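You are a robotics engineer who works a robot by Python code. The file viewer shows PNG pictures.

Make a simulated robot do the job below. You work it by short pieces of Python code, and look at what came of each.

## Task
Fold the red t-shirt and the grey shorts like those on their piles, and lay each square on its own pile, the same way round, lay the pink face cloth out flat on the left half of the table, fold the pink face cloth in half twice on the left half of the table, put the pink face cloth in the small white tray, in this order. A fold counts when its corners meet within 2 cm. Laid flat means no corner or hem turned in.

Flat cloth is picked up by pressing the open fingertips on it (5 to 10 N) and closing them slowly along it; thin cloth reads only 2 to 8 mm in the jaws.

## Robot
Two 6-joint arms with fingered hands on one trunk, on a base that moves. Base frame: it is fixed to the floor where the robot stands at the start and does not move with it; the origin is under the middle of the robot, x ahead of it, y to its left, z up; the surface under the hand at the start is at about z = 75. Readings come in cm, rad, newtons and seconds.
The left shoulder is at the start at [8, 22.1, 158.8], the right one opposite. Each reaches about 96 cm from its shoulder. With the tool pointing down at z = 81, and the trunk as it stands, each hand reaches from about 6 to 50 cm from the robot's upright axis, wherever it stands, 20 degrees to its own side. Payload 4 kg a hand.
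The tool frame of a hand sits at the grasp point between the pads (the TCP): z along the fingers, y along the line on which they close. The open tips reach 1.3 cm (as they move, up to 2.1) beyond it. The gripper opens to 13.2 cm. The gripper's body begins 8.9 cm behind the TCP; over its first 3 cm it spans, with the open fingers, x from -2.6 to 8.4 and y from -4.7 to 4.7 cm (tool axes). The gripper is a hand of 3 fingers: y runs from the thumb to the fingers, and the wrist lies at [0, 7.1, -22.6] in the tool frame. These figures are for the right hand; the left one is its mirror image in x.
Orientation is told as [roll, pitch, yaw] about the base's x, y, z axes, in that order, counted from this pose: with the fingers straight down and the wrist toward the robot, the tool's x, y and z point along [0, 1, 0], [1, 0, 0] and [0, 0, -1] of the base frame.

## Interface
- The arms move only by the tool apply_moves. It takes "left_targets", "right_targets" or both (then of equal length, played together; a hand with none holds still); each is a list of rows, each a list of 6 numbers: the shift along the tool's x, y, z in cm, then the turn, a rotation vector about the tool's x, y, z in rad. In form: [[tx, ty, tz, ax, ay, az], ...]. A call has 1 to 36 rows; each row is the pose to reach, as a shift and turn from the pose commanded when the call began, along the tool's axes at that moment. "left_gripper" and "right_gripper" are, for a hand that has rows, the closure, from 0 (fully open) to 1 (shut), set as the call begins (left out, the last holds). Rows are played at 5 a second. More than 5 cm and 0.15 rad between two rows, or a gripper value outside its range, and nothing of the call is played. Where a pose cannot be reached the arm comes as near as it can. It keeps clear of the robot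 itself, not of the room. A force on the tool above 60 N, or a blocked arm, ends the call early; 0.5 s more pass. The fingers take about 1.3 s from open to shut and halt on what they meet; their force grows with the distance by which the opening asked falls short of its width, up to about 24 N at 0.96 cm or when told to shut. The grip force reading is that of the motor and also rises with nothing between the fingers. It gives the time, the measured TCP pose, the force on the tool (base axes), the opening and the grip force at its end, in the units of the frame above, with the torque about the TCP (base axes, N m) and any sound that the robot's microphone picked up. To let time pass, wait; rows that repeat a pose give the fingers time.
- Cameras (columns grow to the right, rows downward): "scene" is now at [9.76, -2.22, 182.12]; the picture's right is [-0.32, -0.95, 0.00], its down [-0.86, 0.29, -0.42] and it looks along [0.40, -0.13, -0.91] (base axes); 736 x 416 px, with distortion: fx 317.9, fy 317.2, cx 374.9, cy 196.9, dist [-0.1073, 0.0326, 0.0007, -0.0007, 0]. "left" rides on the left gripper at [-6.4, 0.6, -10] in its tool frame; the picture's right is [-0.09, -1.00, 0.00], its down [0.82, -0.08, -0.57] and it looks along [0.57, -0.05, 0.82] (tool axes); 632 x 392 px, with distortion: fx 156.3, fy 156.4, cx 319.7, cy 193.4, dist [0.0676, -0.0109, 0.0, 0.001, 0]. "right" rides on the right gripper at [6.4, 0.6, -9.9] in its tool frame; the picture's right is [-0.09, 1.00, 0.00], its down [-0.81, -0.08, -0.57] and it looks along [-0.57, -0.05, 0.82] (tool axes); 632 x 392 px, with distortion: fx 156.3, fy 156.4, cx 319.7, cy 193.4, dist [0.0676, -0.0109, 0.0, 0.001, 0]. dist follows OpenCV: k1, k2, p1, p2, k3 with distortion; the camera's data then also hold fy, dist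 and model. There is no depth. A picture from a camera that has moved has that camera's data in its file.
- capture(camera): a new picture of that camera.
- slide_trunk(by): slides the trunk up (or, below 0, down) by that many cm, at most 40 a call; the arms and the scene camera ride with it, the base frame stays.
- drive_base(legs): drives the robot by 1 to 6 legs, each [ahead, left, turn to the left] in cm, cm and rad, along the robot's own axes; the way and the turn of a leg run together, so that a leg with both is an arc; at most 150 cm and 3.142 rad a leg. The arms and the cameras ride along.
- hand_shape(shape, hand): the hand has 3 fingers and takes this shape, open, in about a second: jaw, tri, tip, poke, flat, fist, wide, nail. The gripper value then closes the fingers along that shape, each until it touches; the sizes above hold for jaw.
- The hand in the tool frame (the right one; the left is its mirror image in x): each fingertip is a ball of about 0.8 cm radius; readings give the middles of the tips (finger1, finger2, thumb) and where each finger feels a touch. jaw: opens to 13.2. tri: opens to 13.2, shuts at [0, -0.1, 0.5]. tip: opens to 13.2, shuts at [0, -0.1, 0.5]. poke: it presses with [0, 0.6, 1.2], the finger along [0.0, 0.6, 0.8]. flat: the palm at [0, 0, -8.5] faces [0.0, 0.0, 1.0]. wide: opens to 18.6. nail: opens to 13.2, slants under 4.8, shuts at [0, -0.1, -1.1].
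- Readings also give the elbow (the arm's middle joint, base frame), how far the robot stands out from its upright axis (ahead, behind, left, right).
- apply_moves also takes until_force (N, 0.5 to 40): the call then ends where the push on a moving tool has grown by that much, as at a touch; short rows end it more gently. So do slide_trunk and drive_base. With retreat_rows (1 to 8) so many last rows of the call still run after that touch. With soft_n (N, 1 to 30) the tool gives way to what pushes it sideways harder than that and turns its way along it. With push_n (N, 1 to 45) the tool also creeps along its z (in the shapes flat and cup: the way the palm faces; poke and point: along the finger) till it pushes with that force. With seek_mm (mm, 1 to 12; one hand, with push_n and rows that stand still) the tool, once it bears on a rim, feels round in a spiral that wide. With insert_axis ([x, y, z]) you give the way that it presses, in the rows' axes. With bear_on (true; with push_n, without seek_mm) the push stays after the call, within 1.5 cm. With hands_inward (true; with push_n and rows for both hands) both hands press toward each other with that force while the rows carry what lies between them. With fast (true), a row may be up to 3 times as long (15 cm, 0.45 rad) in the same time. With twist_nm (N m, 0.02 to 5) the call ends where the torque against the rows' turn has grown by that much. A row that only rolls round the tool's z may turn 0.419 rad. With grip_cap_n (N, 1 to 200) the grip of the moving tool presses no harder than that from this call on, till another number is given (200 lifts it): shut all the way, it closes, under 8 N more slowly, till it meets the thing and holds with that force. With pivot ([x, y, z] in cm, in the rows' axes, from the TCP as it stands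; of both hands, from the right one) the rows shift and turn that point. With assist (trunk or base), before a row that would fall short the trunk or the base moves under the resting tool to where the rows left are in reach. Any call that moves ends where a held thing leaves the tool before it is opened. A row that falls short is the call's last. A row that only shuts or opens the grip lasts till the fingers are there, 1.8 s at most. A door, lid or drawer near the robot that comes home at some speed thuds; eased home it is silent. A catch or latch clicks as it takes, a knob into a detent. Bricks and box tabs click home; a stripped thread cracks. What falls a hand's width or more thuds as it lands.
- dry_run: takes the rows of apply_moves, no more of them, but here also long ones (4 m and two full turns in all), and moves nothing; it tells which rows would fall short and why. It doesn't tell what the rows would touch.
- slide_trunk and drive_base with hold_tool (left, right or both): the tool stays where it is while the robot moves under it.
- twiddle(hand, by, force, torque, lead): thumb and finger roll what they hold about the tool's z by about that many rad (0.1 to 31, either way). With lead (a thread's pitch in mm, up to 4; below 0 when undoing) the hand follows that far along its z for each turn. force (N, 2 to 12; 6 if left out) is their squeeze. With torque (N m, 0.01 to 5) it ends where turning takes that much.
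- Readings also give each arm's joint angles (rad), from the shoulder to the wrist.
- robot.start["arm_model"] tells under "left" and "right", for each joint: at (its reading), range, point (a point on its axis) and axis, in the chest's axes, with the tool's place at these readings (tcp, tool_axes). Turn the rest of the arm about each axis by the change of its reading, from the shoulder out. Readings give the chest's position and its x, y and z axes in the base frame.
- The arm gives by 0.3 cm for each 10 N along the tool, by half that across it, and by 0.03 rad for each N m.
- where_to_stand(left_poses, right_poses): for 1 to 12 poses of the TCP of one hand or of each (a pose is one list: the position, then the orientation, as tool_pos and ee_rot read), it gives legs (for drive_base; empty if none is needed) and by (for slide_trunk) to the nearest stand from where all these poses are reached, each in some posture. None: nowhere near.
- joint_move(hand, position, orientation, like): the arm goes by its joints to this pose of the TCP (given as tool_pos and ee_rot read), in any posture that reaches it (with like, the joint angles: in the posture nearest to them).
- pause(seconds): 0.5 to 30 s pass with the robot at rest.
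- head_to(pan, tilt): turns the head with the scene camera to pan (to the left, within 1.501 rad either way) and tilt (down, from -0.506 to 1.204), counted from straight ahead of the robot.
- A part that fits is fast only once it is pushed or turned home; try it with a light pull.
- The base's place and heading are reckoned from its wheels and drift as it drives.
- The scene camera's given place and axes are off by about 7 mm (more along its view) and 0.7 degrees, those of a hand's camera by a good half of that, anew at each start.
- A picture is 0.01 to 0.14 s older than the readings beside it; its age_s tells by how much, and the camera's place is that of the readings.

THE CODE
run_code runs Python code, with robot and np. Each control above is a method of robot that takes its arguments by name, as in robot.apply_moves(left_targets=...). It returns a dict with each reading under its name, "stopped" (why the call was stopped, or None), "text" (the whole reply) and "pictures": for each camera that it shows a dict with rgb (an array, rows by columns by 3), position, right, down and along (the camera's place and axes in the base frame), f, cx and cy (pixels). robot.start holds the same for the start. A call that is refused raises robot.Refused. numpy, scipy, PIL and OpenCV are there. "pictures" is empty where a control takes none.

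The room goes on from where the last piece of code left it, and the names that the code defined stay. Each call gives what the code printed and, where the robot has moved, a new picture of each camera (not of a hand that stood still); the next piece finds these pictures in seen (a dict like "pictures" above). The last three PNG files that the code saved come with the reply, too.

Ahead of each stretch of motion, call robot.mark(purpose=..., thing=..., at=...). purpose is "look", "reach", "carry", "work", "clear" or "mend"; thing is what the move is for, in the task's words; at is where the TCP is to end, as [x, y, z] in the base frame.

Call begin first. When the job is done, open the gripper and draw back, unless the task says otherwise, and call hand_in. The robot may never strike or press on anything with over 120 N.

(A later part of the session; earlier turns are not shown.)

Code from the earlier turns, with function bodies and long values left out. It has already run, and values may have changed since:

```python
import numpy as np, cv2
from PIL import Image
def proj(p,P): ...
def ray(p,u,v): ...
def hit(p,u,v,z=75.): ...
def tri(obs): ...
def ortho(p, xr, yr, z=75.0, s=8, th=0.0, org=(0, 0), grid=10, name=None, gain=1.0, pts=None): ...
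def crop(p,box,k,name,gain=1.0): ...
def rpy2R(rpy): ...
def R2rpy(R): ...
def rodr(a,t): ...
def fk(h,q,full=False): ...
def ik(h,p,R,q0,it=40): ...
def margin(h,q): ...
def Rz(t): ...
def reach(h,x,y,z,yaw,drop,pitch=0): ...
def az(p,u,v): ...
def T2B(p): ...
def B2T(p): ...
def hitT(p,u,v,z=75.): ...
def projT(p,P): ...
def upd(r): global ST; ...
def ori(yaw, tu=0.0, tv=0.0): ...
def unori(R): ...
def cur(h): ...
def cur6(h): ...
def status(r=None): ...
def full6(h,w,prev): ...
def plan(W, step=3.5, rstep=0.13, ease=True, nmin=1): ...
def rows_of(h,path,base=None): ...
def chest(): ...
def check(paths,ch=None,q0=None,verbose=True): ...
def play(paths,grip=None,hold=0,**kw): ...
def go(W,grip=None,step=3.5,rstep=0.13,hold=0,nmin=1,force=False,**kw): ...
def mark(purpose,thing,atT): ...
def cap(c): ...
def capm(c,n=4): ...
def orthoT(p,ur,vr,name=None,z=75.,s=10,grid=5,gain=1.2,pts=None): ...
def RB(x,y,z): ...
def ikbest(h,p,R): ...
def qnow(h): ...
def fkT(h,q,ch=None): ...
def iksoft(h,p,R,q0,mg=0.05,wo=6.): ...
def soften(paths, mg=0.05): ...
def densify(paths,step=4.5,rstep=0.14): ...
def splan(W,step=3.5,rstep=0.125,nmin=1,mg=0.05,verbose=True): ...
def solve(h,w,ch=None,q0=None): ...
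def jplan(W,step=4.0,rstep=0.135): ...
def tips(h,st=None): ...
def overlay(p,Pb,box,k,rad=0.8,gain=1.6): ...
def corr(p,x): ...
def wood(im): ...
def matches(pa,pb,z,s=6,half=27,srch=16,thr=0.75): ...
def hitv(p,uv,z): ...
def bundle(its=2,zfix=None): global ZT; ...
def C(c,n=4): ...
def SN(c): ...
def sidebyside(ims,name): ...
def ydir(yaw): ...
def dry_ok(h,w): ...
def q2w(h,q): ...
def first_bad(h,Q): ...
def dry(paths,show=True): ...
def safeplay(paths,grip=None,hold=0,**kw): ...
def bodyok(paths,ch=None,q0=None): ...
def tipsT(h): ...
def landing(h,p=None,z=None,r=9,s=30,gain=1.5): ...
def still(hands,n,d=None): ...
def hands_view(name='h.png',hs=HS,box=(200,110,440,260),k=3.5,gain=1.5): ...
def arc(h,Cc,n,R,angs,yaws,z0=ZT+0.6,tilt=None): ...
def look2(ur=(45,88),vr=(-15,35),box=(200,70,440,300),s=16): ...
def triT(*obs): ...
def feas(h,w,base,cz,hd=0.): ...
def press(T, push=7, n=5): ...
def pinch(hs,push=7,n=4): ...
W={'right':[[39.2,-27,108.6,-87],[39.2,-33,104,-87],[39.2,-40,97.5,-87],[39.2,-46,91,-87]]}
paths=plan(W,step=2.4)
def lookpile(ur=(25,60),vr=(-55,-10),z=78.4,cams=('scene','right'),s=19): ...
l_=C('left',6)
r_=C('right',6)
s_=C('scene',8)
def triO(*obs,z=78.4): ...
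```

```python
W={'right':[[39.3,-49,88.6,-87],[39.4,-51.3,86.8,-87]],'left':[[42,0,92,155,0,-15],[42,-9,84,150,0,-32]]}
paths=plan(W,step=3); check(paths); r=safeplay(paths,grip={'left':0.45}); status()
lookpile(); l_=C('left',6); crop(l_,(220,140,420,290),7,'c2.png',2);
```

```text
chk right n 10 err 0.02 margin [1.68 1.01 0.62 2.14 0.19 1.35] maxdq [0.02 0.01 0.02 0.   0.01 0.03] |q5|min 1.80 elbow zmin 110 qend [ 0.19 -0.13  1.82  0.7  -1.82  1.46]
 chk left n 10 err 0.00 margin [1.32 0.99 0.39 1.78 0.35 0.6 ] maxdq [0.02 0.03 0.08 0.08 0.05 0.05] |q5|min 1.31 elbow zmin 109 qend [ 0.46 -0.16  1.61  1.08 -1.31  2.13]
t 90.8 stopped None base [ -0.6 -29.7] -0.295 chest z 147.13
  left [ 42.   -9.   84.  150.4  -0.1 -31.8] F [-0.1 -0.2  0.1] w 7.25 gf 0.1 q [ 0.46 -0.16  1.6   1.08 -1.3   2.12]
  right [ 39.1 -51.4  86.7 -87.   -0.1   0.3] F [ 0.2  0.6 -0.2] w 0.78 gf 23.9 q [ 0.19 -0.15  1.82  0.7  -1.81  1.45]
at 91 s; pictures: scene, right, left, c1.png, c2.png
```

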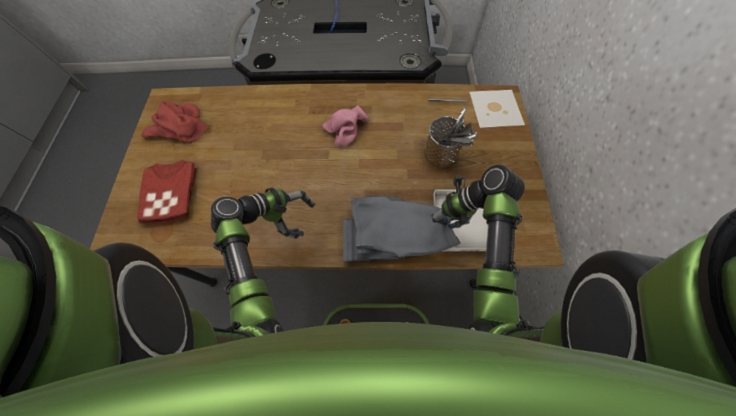

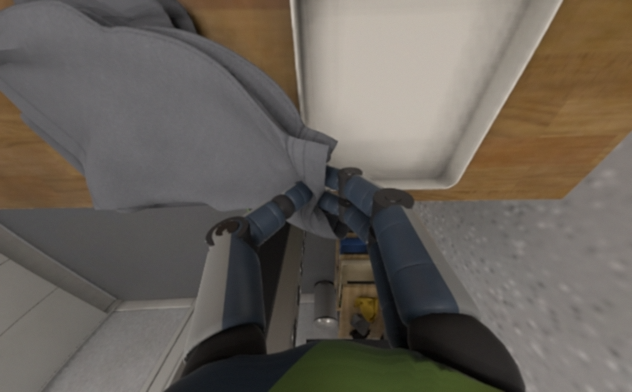

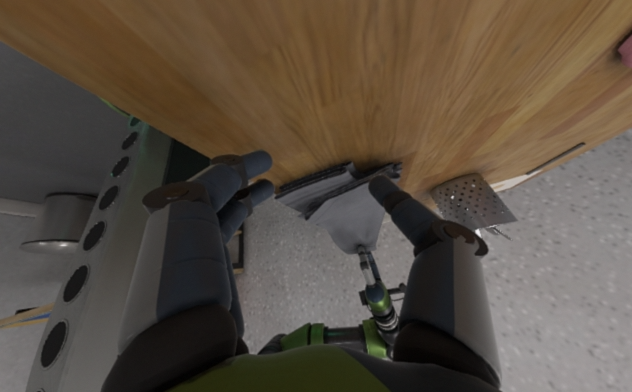

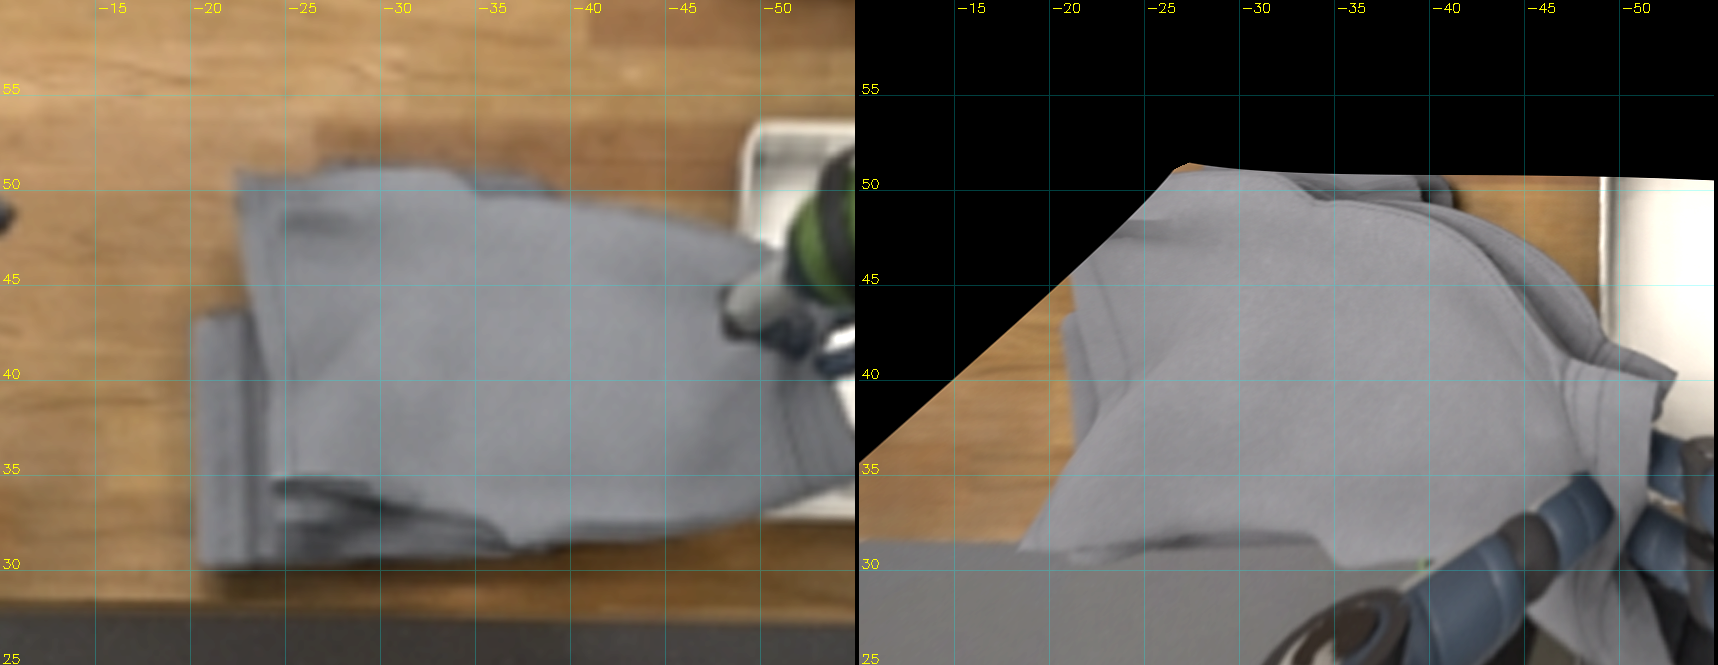

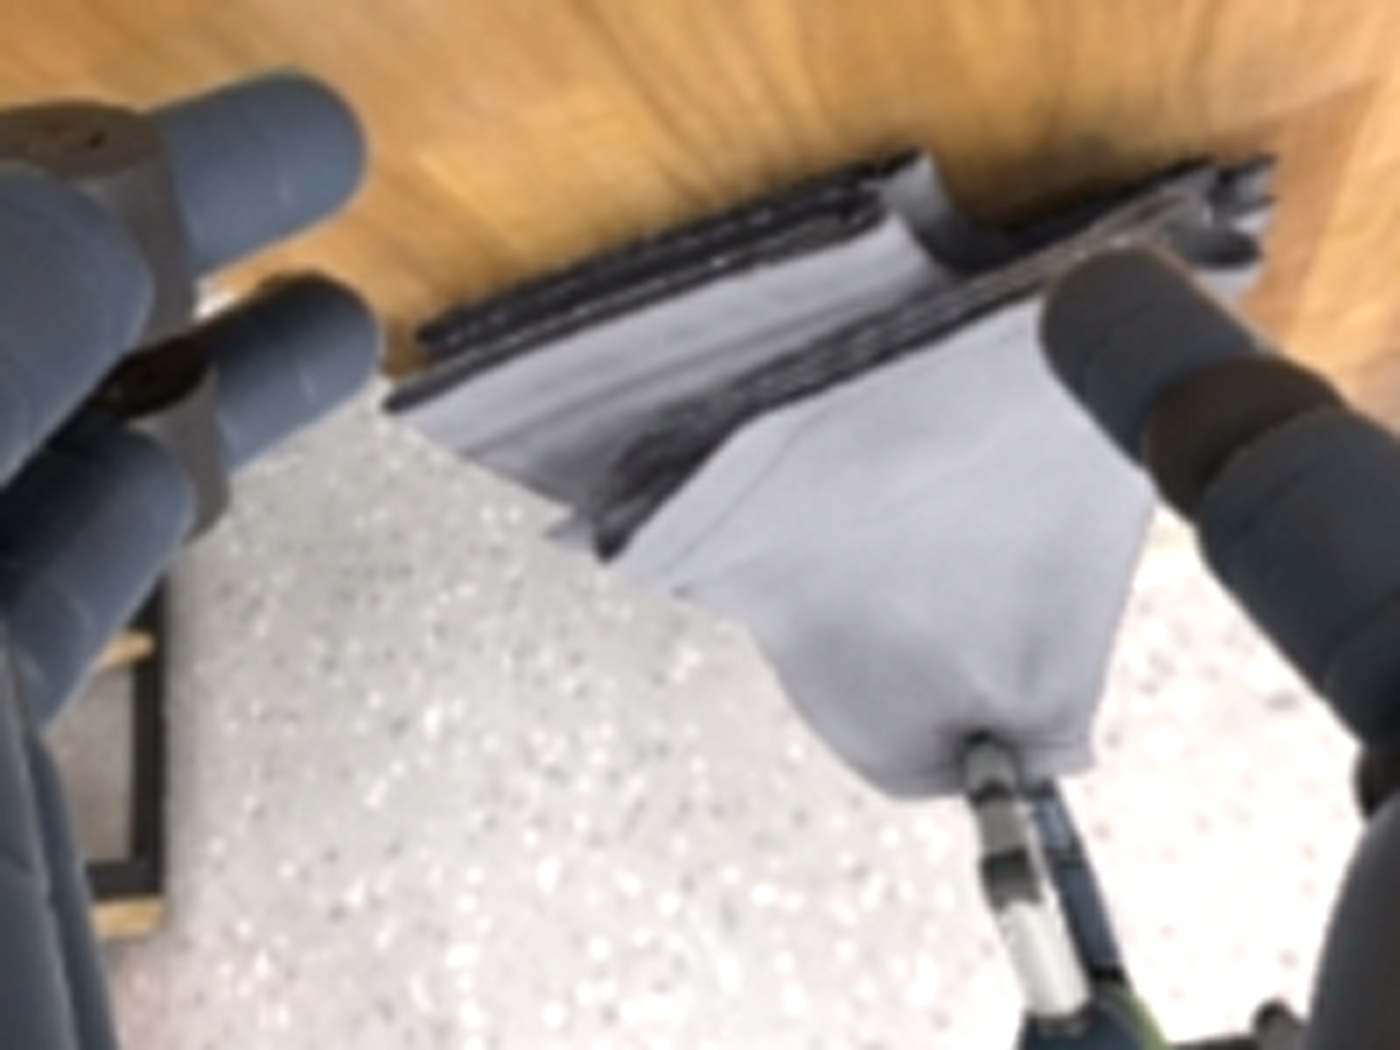

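```python
W={'right':[[39.8,-54.6,86.0,-87]]}
paths=plan(W,step=1.2); r=safeplay(paths); status()
def virt(p,target,name=None,fov=40,W_=1100,H_=600,gain=1.8,up=(0,0,1.)):
    o=np.asarray(p['position']); a=T2B(target)-o; a/=np.linalg.norm(a); rt=np.cross(a,T2B(up)); rt/=np.linalg.norm(rt); dn=np.cross(a,rt)
    f=W_/2/np.tan(np.radians(fov/2)); X,Y=np.meshgrid((np.arange(W_)-W_/2)/f,(np.arange(H_)-H_/2)/f)
    uv=np.nan_to_num(proj(p,o+a+X[...,None]*rt+Y[...,None]*dn),nan=-10).astype(np.float32)
    im=np.clip(cv2.remap(np.ascontiguousarray(p['rgb']),uv[...,0],uv[...,1],cv2.INTER_CUBIC).astype(float)*gain,0,255).astype(np.uint8)
    if name: Image.fromarray(im).save(name)
    return im
lookpile(cams=('scene',),s=24); l_=C('left',8); virt(l_,[40,-25,79],'c2.png',fov=50,gain=2.3);
```

```text
t 92.1 stopped None base [ -0.6 -29.7] -0.295 chest z 147.13
  left [ 42.   -9.   84.  150.4  -0.1 -31.8] F [-0.4 -1.  -0.3] w 7.25 gf 0.0 q [ 0.46 -0.16  1.6   1.08 -1.3   2.12]
  right [ 40.  -54.5  86.  -87.   -0.   -0.2] F [-0.5  0.2 -0.1] w 0.78 gf 24.0 q [ 0.27 -0.1   1.76  0.68 -1.85  1.37]
at 92 s; pictures: scene, right, c1.png, c2.png
```

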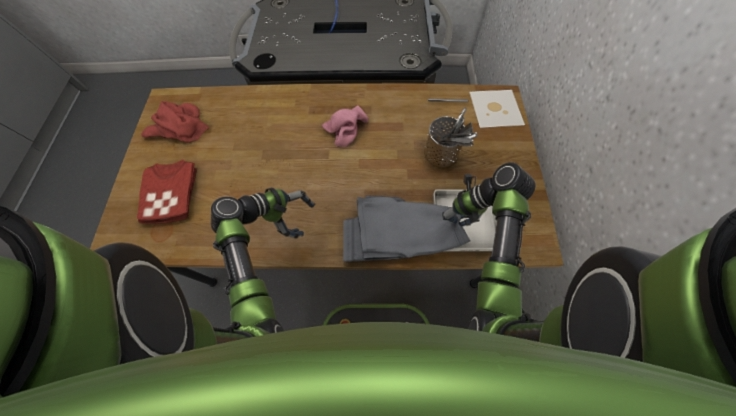

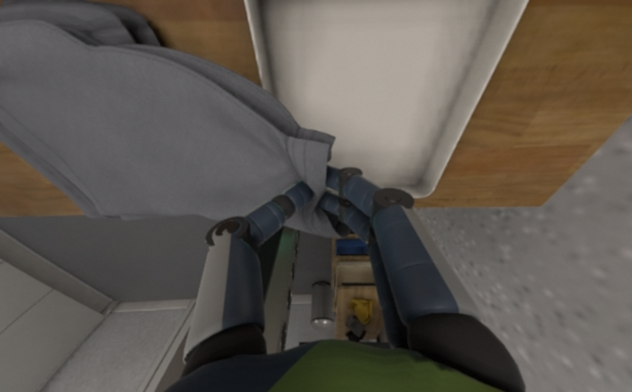

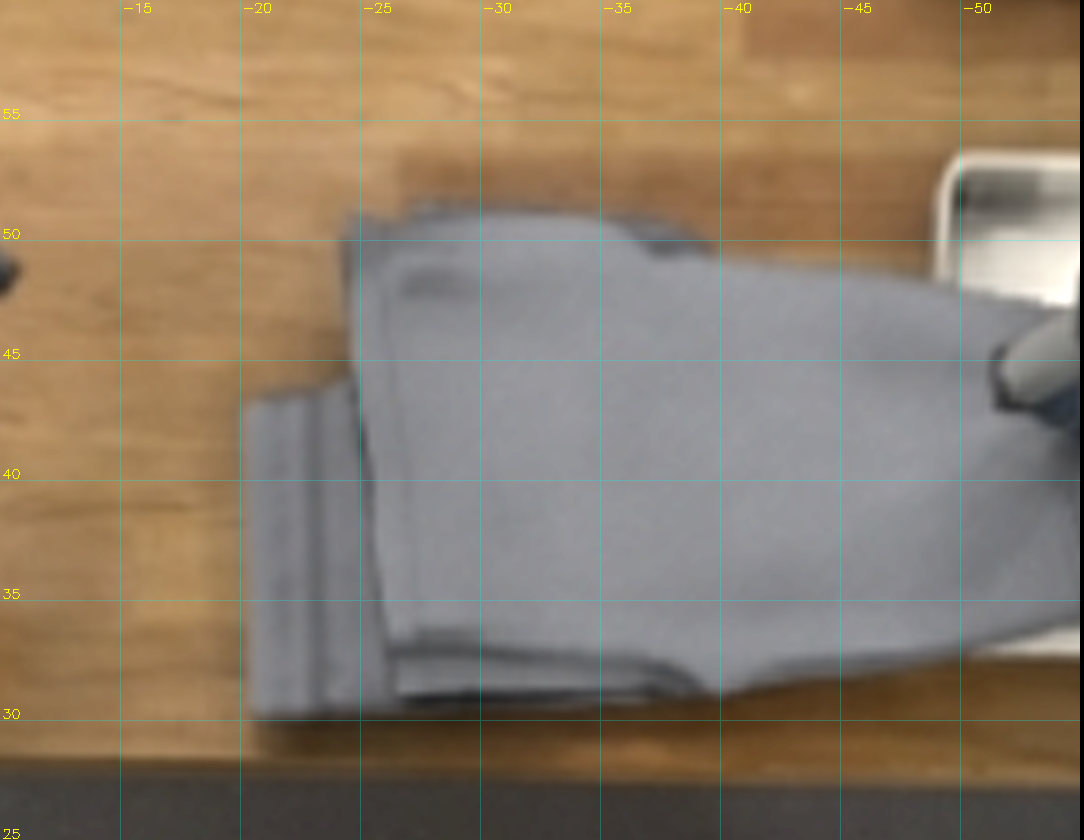

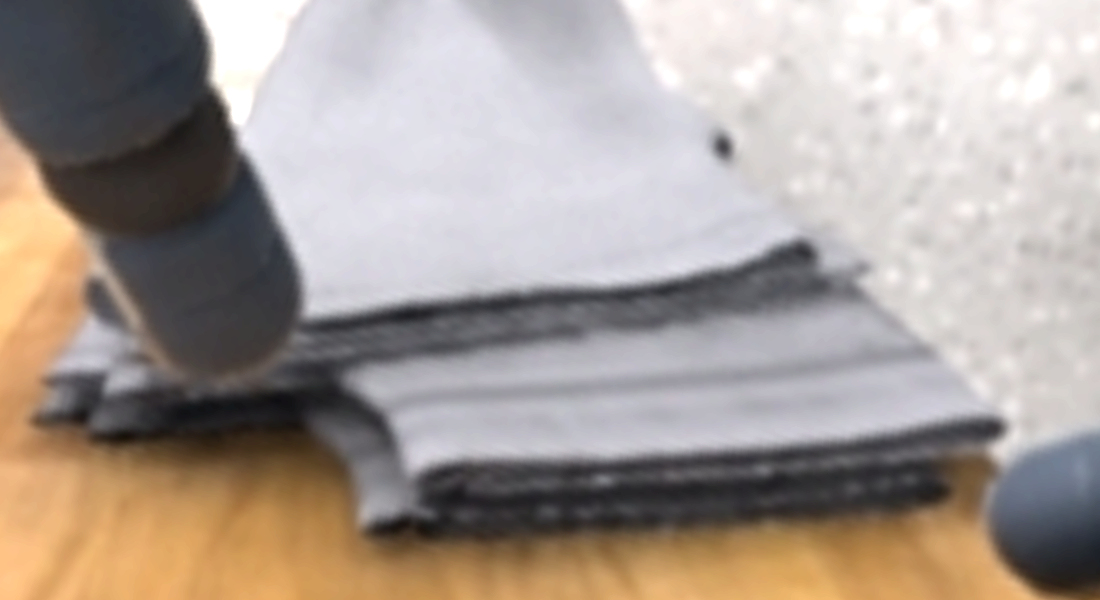

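```python
mark('work','grey shorts',[38.8,-23.7,81])
W={'right':[[39.7,-51,90,-87],[39.4,-45,93.6,-87],[39.1,-39,94.5,-87],[38.9,-33,91.5,-87],[38.8,-28,86.3,-87]]}
paths=plan(W,step=2.6); check(paths); r=safeplay(paths); status()
lookpile(); l_=C('left',6); virt(l_,[40,-25,81],'c2.png',fov=55,gain=2.3);
```

```text
chk right n 15 err 0.01 margin [1.37 1.02 0.53 2.13 0.12 1.02] maxdq [0.07 0.01 0.07 0.02 0.07 0.07] |q5|min 1.38 elbow zmin 109 qend [-0.49 -0.06  1.73  0.64 -1.38  1.98]
t 95.5 stopped None base [ -0.6 -29.7] -0.295 chest z 147.29
  left [ 42.   -8.9  84.  150.4  -0.  -31.8] F [ 0.1  0.2 -0.4] w 7.25 gf 0.0 q [ 0.46 -0.16  1.6   1.08 -1.3   2.12]
  right [ 38.8 -27.8  86.4 -87.    0.2  -0.2] F [ 0.6 -0.5 -0.5] w 0.78 gf 24.3 q [-0.5  -0.06  1.73  0.63 -1.37  1.98]
at 96 s; pictures: scene, right, c1.png, c2.png
```

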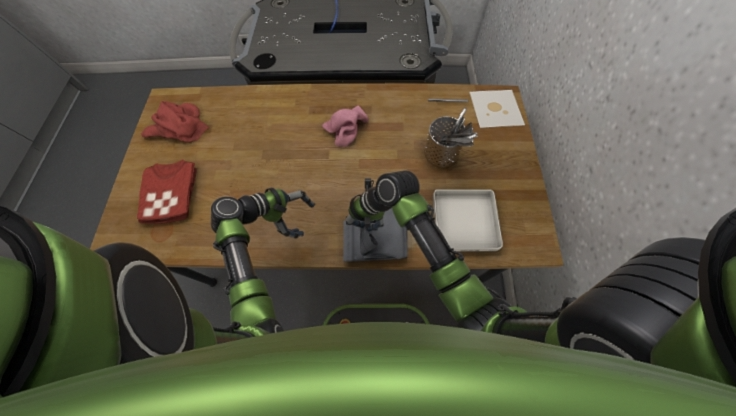

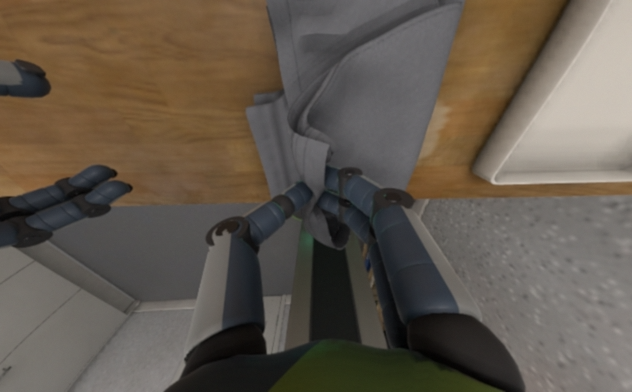

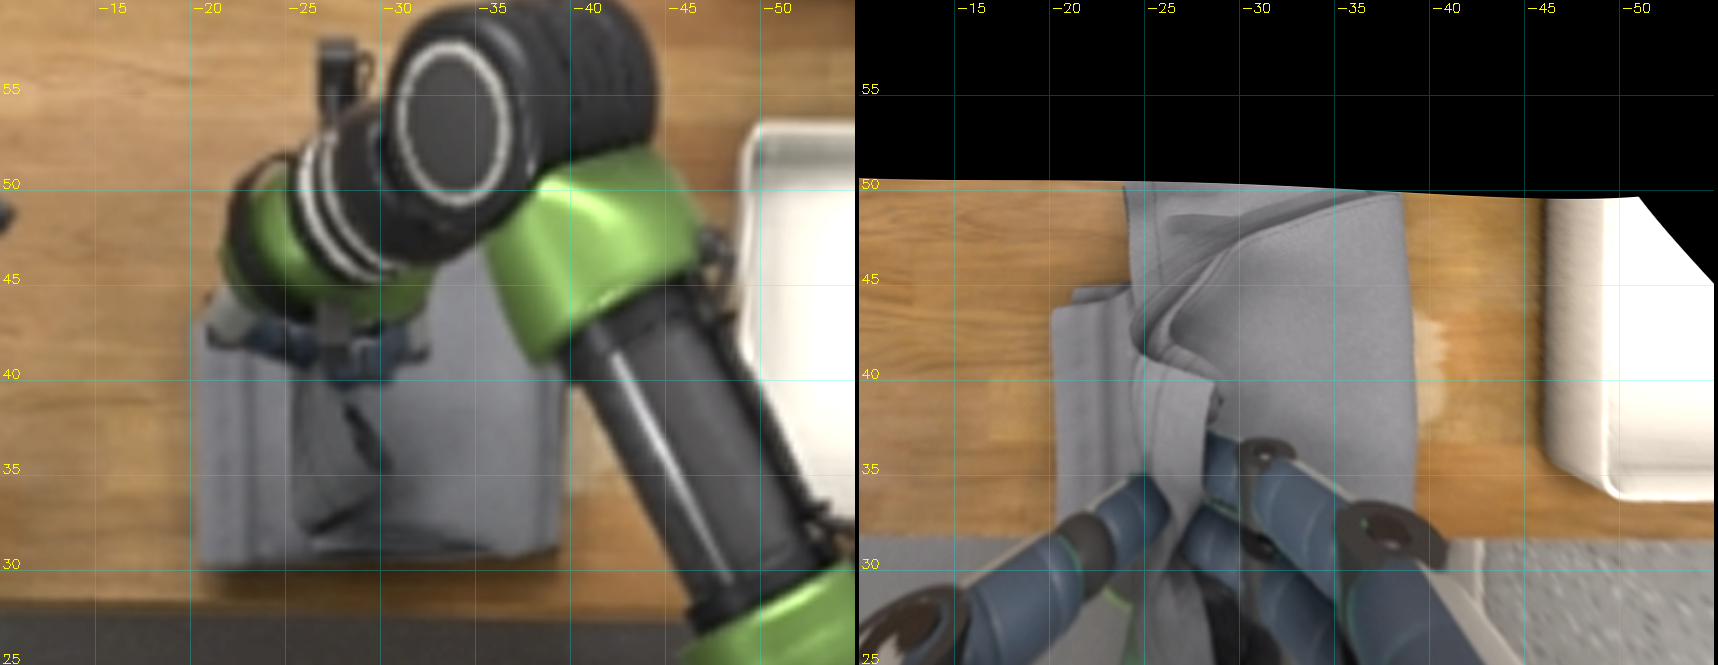

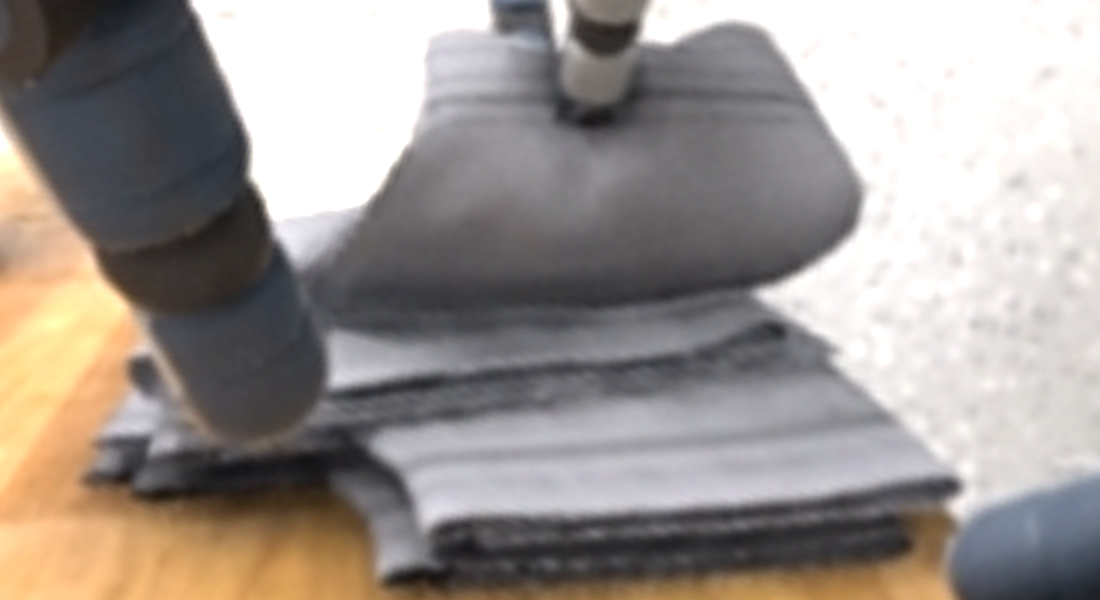

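```python
W={'right':[[38.6,-26,84.6,-87,0,-22],[38.4,-23.8,82.6,-87,0,-46]],'left':[[43,2,86,152,0,-30],[44,9,87,155,0,-30]]}
paths=plan(W,step=3); check(paths); r=safeplay(paths); status()
lookpile(); l_=C('left',6); virt(l_,[40,-25,81],'c2.png',fov=40,gain=2.3);
```

```text
chk right n 9 err 0.00 margin [0.96 1.11 0.85 2.27 0.52 0.57] maxdq [0.06 0.08 0.15 0.1  0.03 0.07] |q5|min 1.37 elbow zmin 110 qend [-0.9   0.39  0.99 -0.04 -1.48  2.43]
 chk left n 9 err 0.00 margin [1.06 1.01 0.96 1.79 0.42 0.88] maxdq [0.06 0.05 0.04 0.01 0.06 0.01] |q5|min 1.30 elbow zmin 110 qend [ 0.8   0.14  1.39  1.01 -1.58  2.08]
t 98.6 stopped None base [ -0.6 -29.7] -0.295 chest z 147.23
  left [ 44.2   8.8  87.  154.4  -0.  -29.9] F [-0.4 -0.1  0. ] w 7.25 gf 0.1 q [ 0.8   0.13  1.39  1.02 -1.58  2.06]
  right [ 38.4 -24.1  82.6 -87.1  -0.1 -45.6] F [ 1.2 -0.2  0.9] w 0.7 gf 24.4 q [-0.9   0.37  1.02 -0.04 -1.48  2.44]
at 99 s; pictures: scene, right, left, c1.png, c2.png
```

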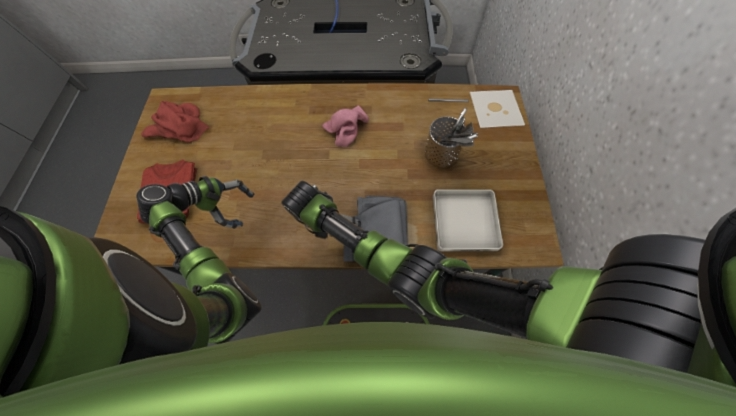

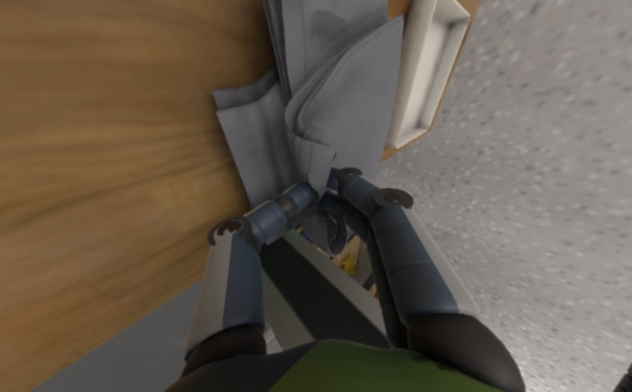

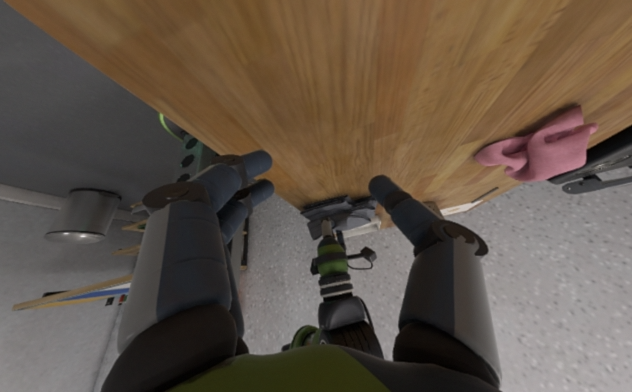

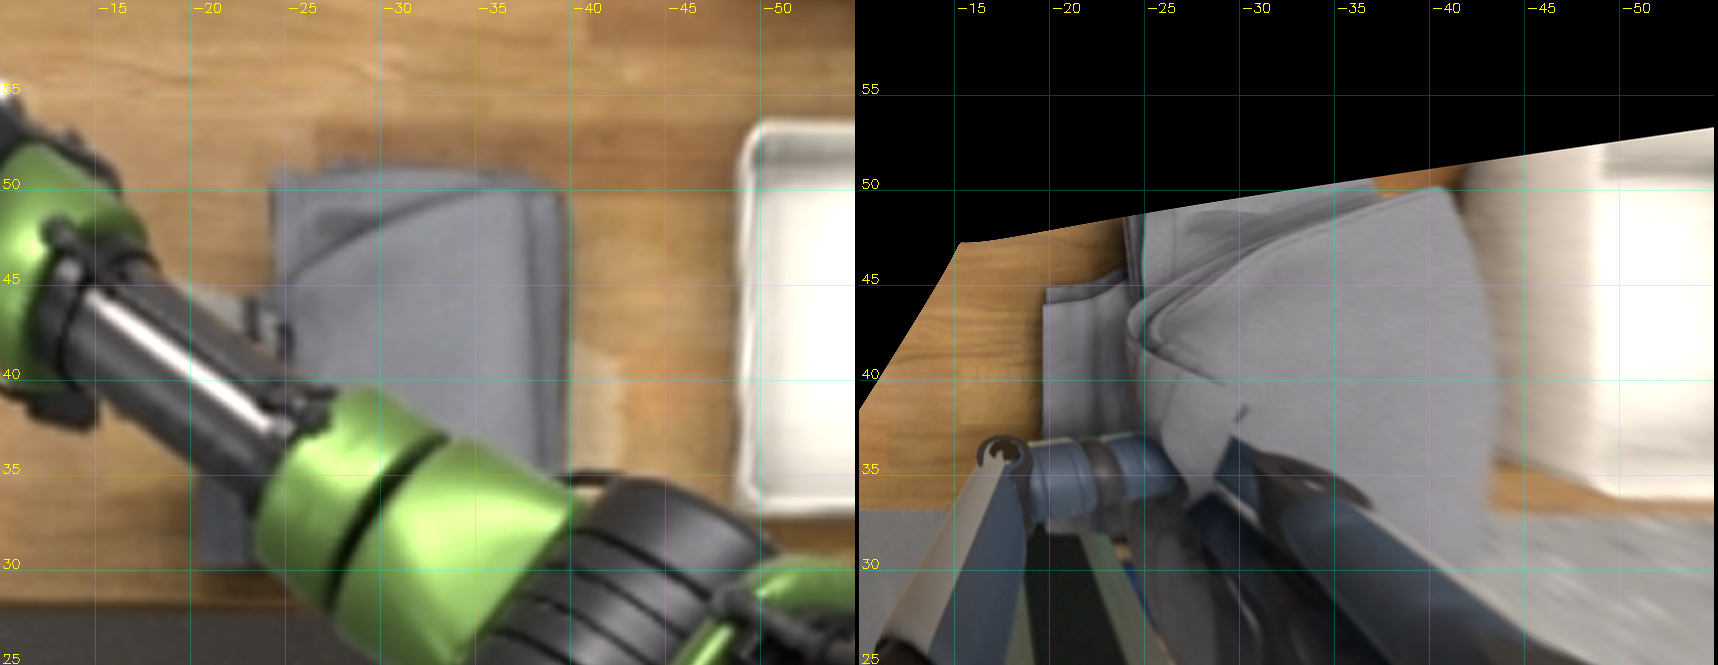

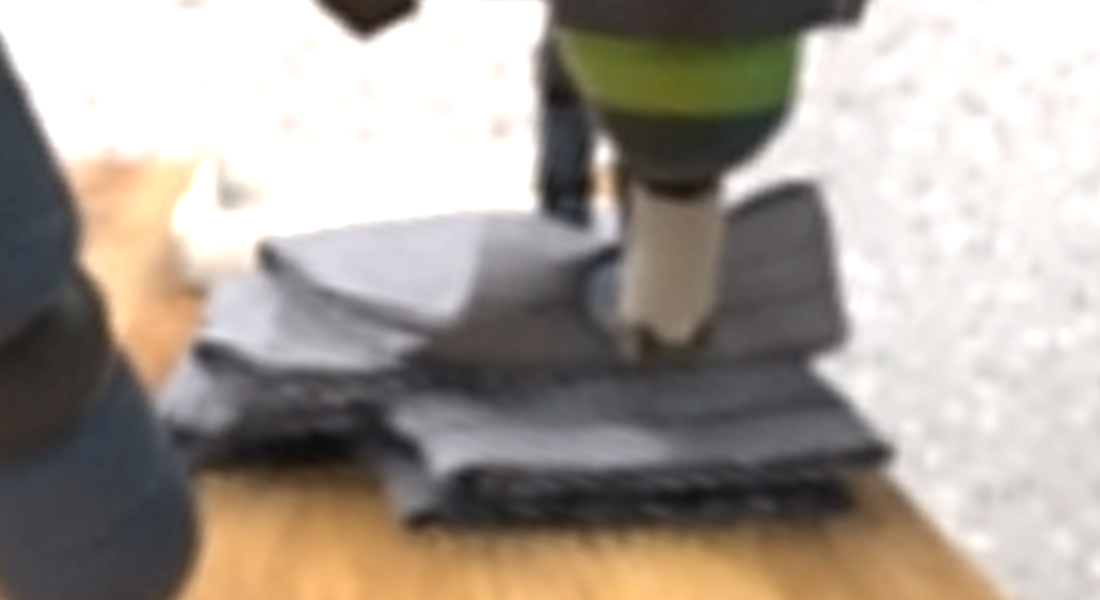

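```python
W={'right':[[38.3,-25.6,82.9,-87,0,-48]]}
paths=plan(W,step=1.5); r=safeplay(paths)
mark('clear','grey shorts',[38.3,-15,86])
r=upd(robot.apply_moves(**still(['right'],1),right_gripper=0.86)); status()
a=crop(cap('right'),(200,20,440,280),3,None,1.9)
W={'right':[[38.3,-22.5,82.6,-87,0,-48],[38.3,-19,83.2,-87,0,-48]]}
paths=plan(W,step=1.5); r=safeplay(paths); status()
sidebyside([a,crop(cap('right'),(200,20,440,280),3,None,1.9)],'c1.png'); l_=C('left',6); virt(l_,[40,-25,81],'c2.png',fov=40,gain=2.3);
```

```text
t 100.4 stopped None base [ -0.6 -29.7] -0.295 chest z 147.23
  left [ 44.2   8.8  87.  154.4  -0.  -29.9] F [0.2 0.4 1.1] w 7.25 gf 0.0 q [ 0.8   0.13  1.39  1.02 -1.58  2.06]
  right [ 38.2 -25.3  82.9 -87.1  -0.4 -47.9] F [-0.6 -0.2 -0.6] w 1.96 gf 0.1 q [-0.9   0.36  1.02 -0.06 -1.51  2.43]
t 102.1 stopped None base [ -0.6 -29.7] -0.295 chest z 147.23
  left [ 44.2   8.8  87.  154.4  -0.  -29.9] F [-0.7 -0.5  0.3] w 7.25 gf 0.1 q [ 0.8   0.13  1.39  1.02 -1.58  2.06]
  right [ 38.4 -18.8  83.1 -86.6   0.5 -48.3] F [ 0.2 -0.9  0.5] w 1.9 gf 0.1 q [-0.98  0.57  0.7  -0.06 -1.4   2.51]
at 102 s; pictures: scene, right, c1.png, c2.png
```

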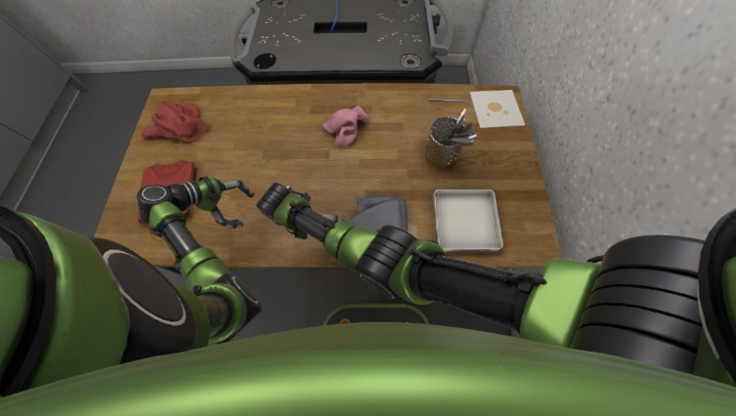

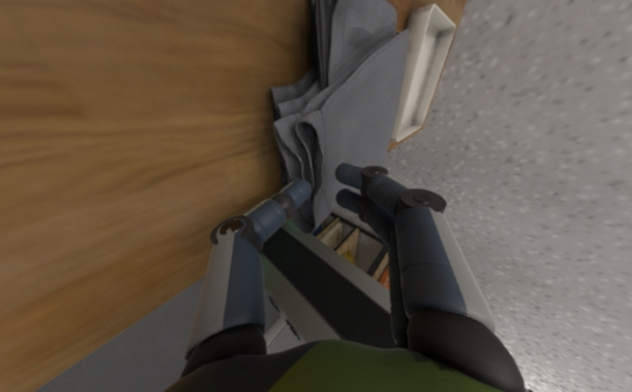

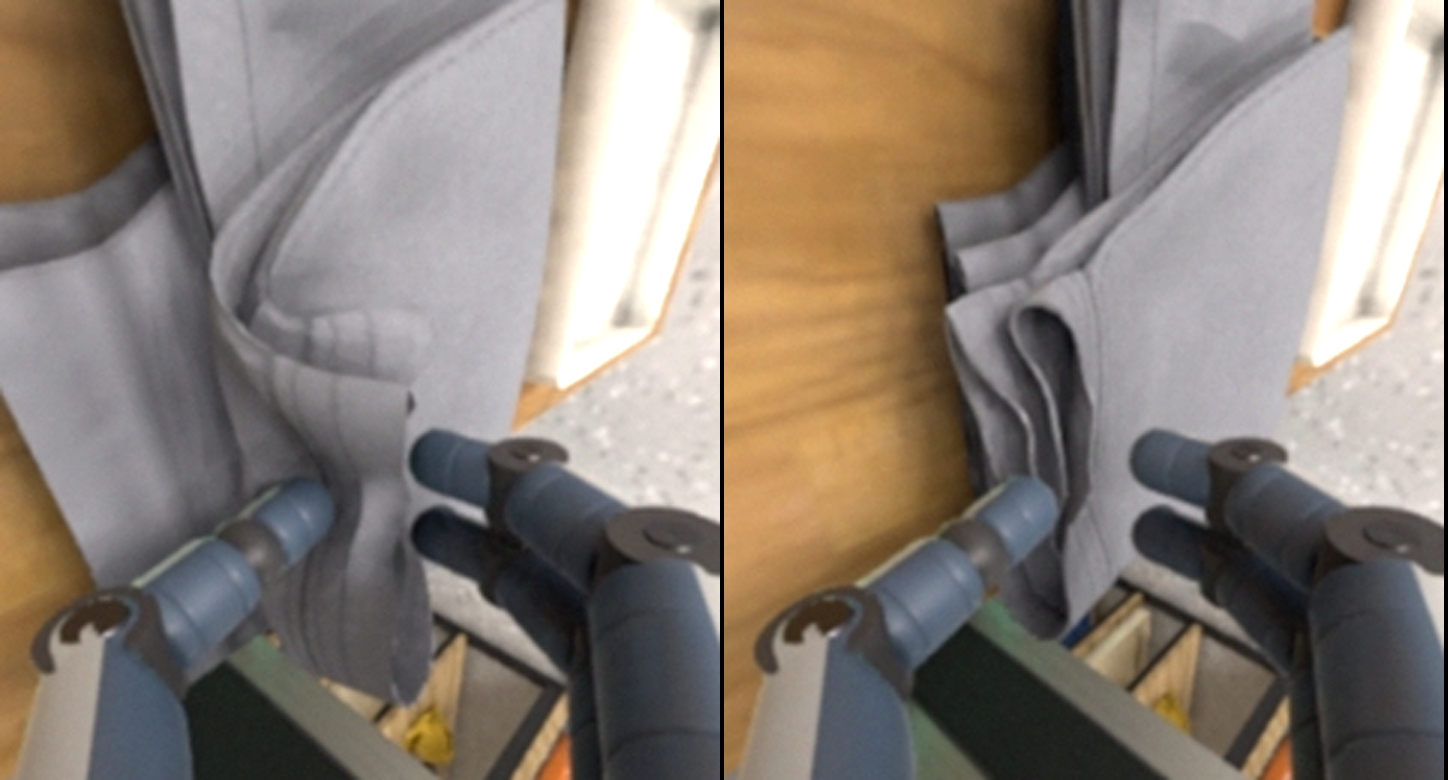

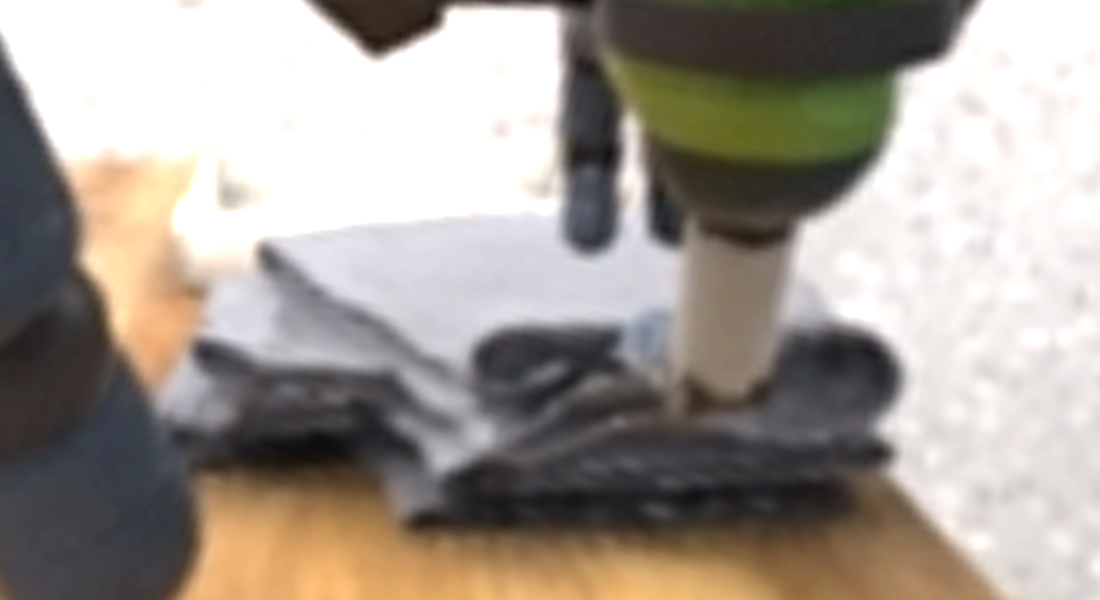

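```python
W={'right':[[38.3,-17.3,85.5,-87,0,-46],[39,-21,93,-98,0,-30],[41,-38,98,-125,0,-8],[42,-54,97,-150,0,0]]}
paths=plan(W,step=4.2); check(paths); r=safeplay(paths); status()
lookpile(vr=(-48,-12),s=24); l_=C('left',6); virt(l_,[40,-25,80],'c2.png',fov=35,gain=2.2);
```

```text
chk right n 14 err 0.01 margin [0.89 0.95 0.36 2.41 0.38 0.41] maxdq [0.15 0.11 0.31 0.06 0.12 0.03] |q5|min 1.40 elbow zmin 110 qend [ 0.2  -0.2   2.18  0.45 -1.44  2.48]
t 105.6 stopped None base [ -0.6 -29.7] -0.295 chest z 147.24
  left [ 44.2   8.8  87.  154.4  -0.  -29.9] F [-0.2 -0.2  1.3] w 7.25 gf 0.0 q [ 0.8   0.13  1.39  1.02 -1.58  2.06]
  right [  41.8  -54.2   96.8 -150.2   -0.     0.3] F [ 0.7 -0.4  0.2] w 1.9 gf 0.1 q [ 0.2  -0.21  2.18  0.45 -1.42  2.48]
at 106 s; pictures: scene, right, c1.png, c2.png
```

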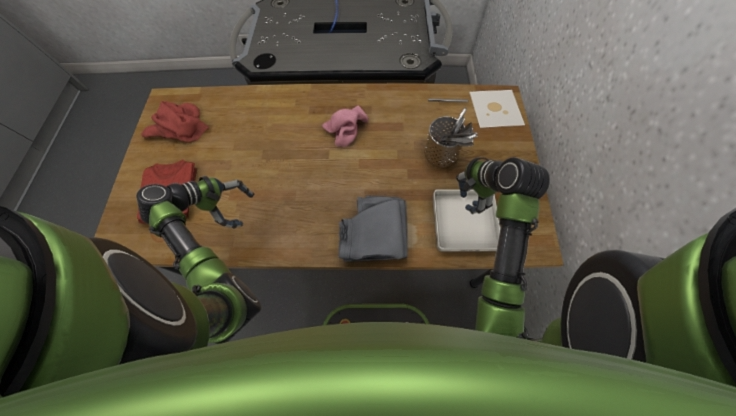

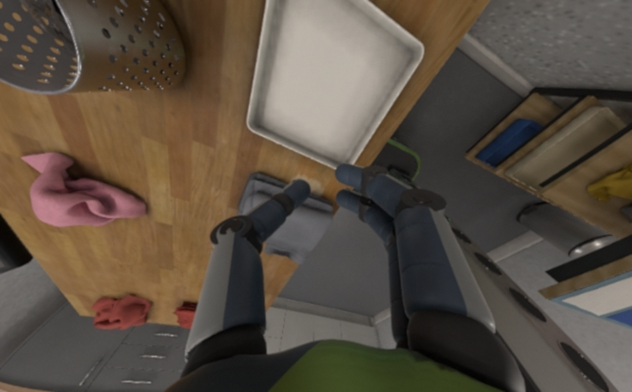

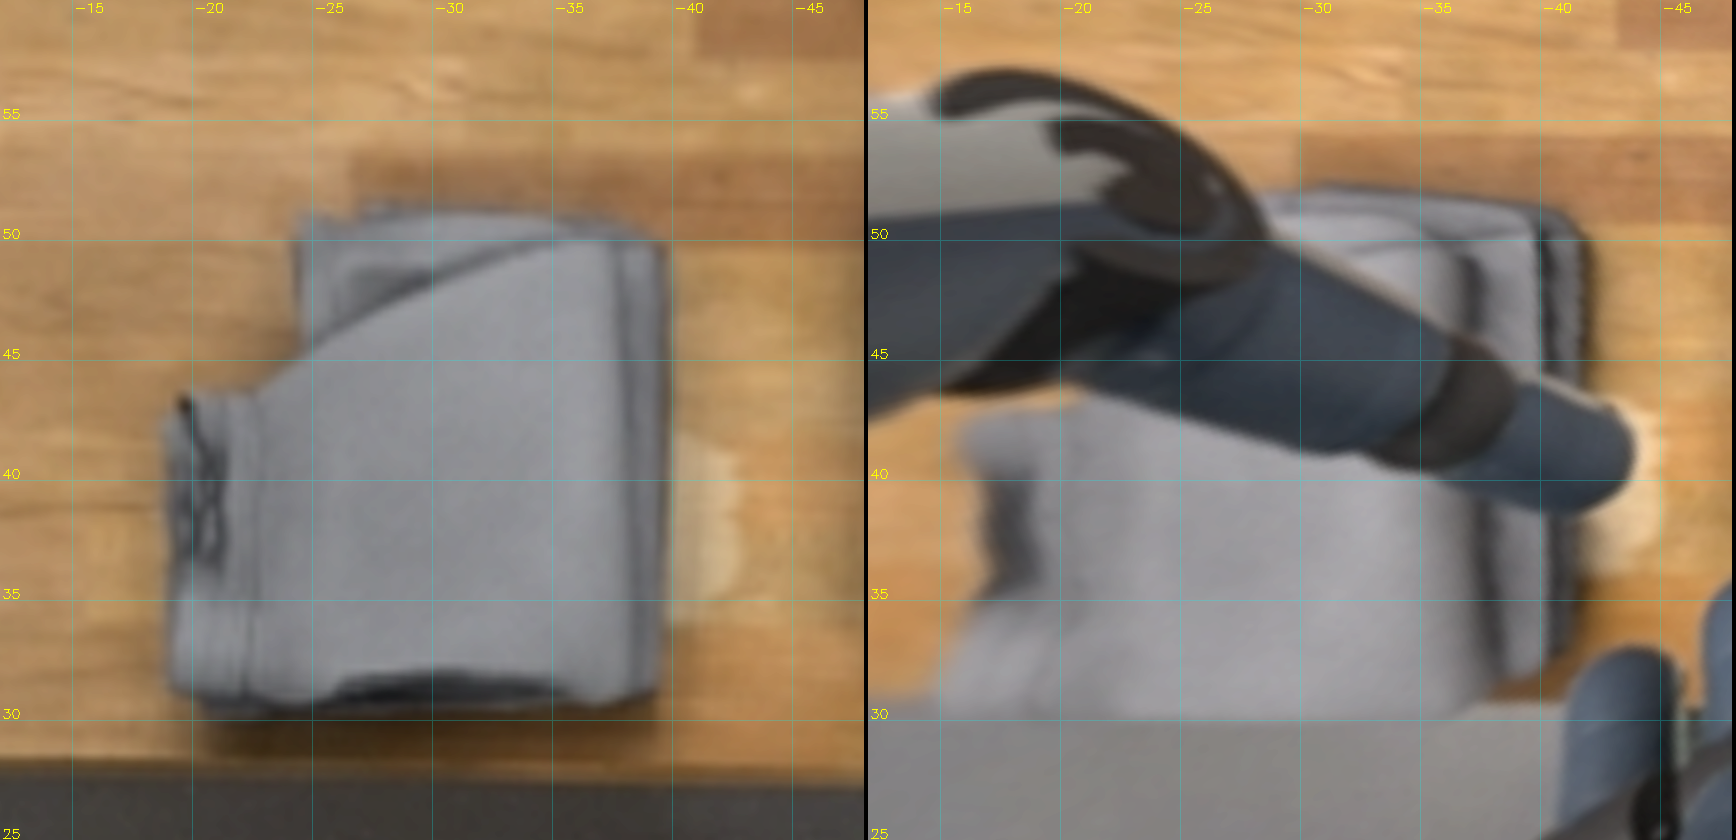

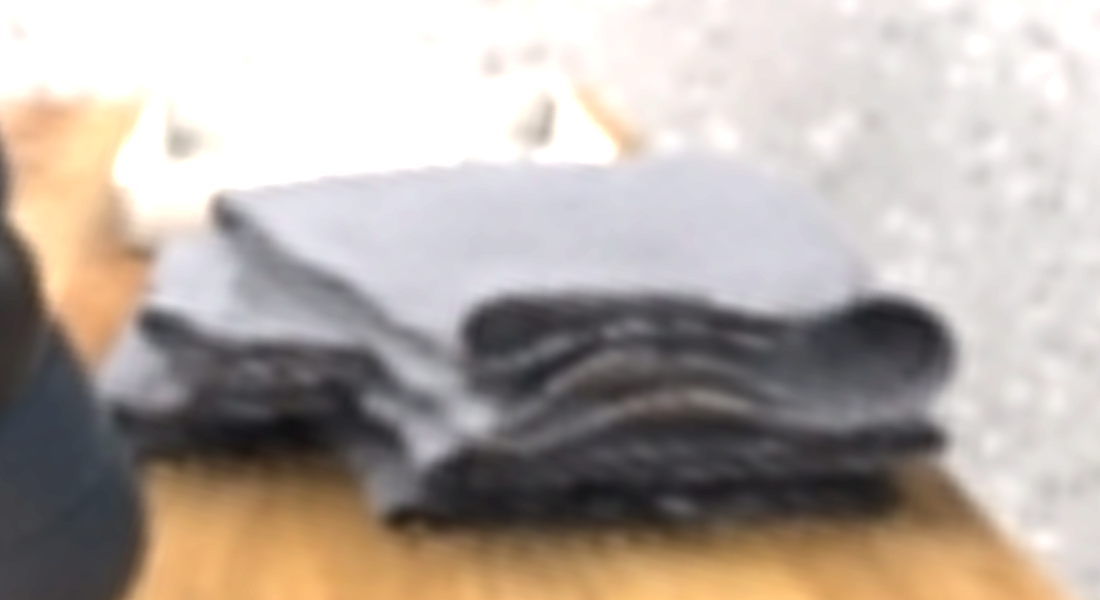

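```python
mark('work','grey shorts',[39.6,-21.5,80.5])
W={'left':[[41.5,-8,88,158,0,-28],[39.7,-20,87,161,0,-25],[39.7,-23,84.6,161,0,-25]]}
paths=plan(W,step=4); check(paths); r=safeplay(paths,grip={'left':0.75}); status()
l_=C('left',6); s_=C('scene',6); sidebyside([orthoT(l_,(28,50),(-32,-14),None,s=35,z=81,grid=2,gain=1.7,pts=tipsT('left')),crop(l_,(220,110,420,270),4.8,None,1.9)],'c1.png'); print(tipsT('left').round(1))
```

```text
chk left n 10 err 0.01 margin [1.1  0.82 0.66 1.85 0.44 0.18] maxdq [0.16 0.08 0.11 0.1  0.13 0.15] |q5|min 0.78 elbow zmin 110 qend [-0.14 -0.32  1.83  0.64 -0.78  2.82]
t 108.6 stopped None base [ -0.6 -29.7] -0.295 chest z 147.22
  left [ 39.6 -22.9  84.8 161.1   0.2 -25.1] F [-0.5  0.4  0. ] w 3.29 gf 0.2 q [-0.13 -0.33  1.83  0.66 -0.78  2.8 ]
  right [  41.8  -54.3   96.7 -150.2   -0.     0.3] F [-0.8  0.5  0.6] w 1.9 gf 0.1 q [ 0.2  -0.21  2.18  0.45 -1.42  2.48]
[[ 37.8 -21.3  83.5]
 [ 37.  -23.4  84.5]
 [ 42.1 -23.7  84.7]]
at 109 s; pictures: scene, left, c1.png
```

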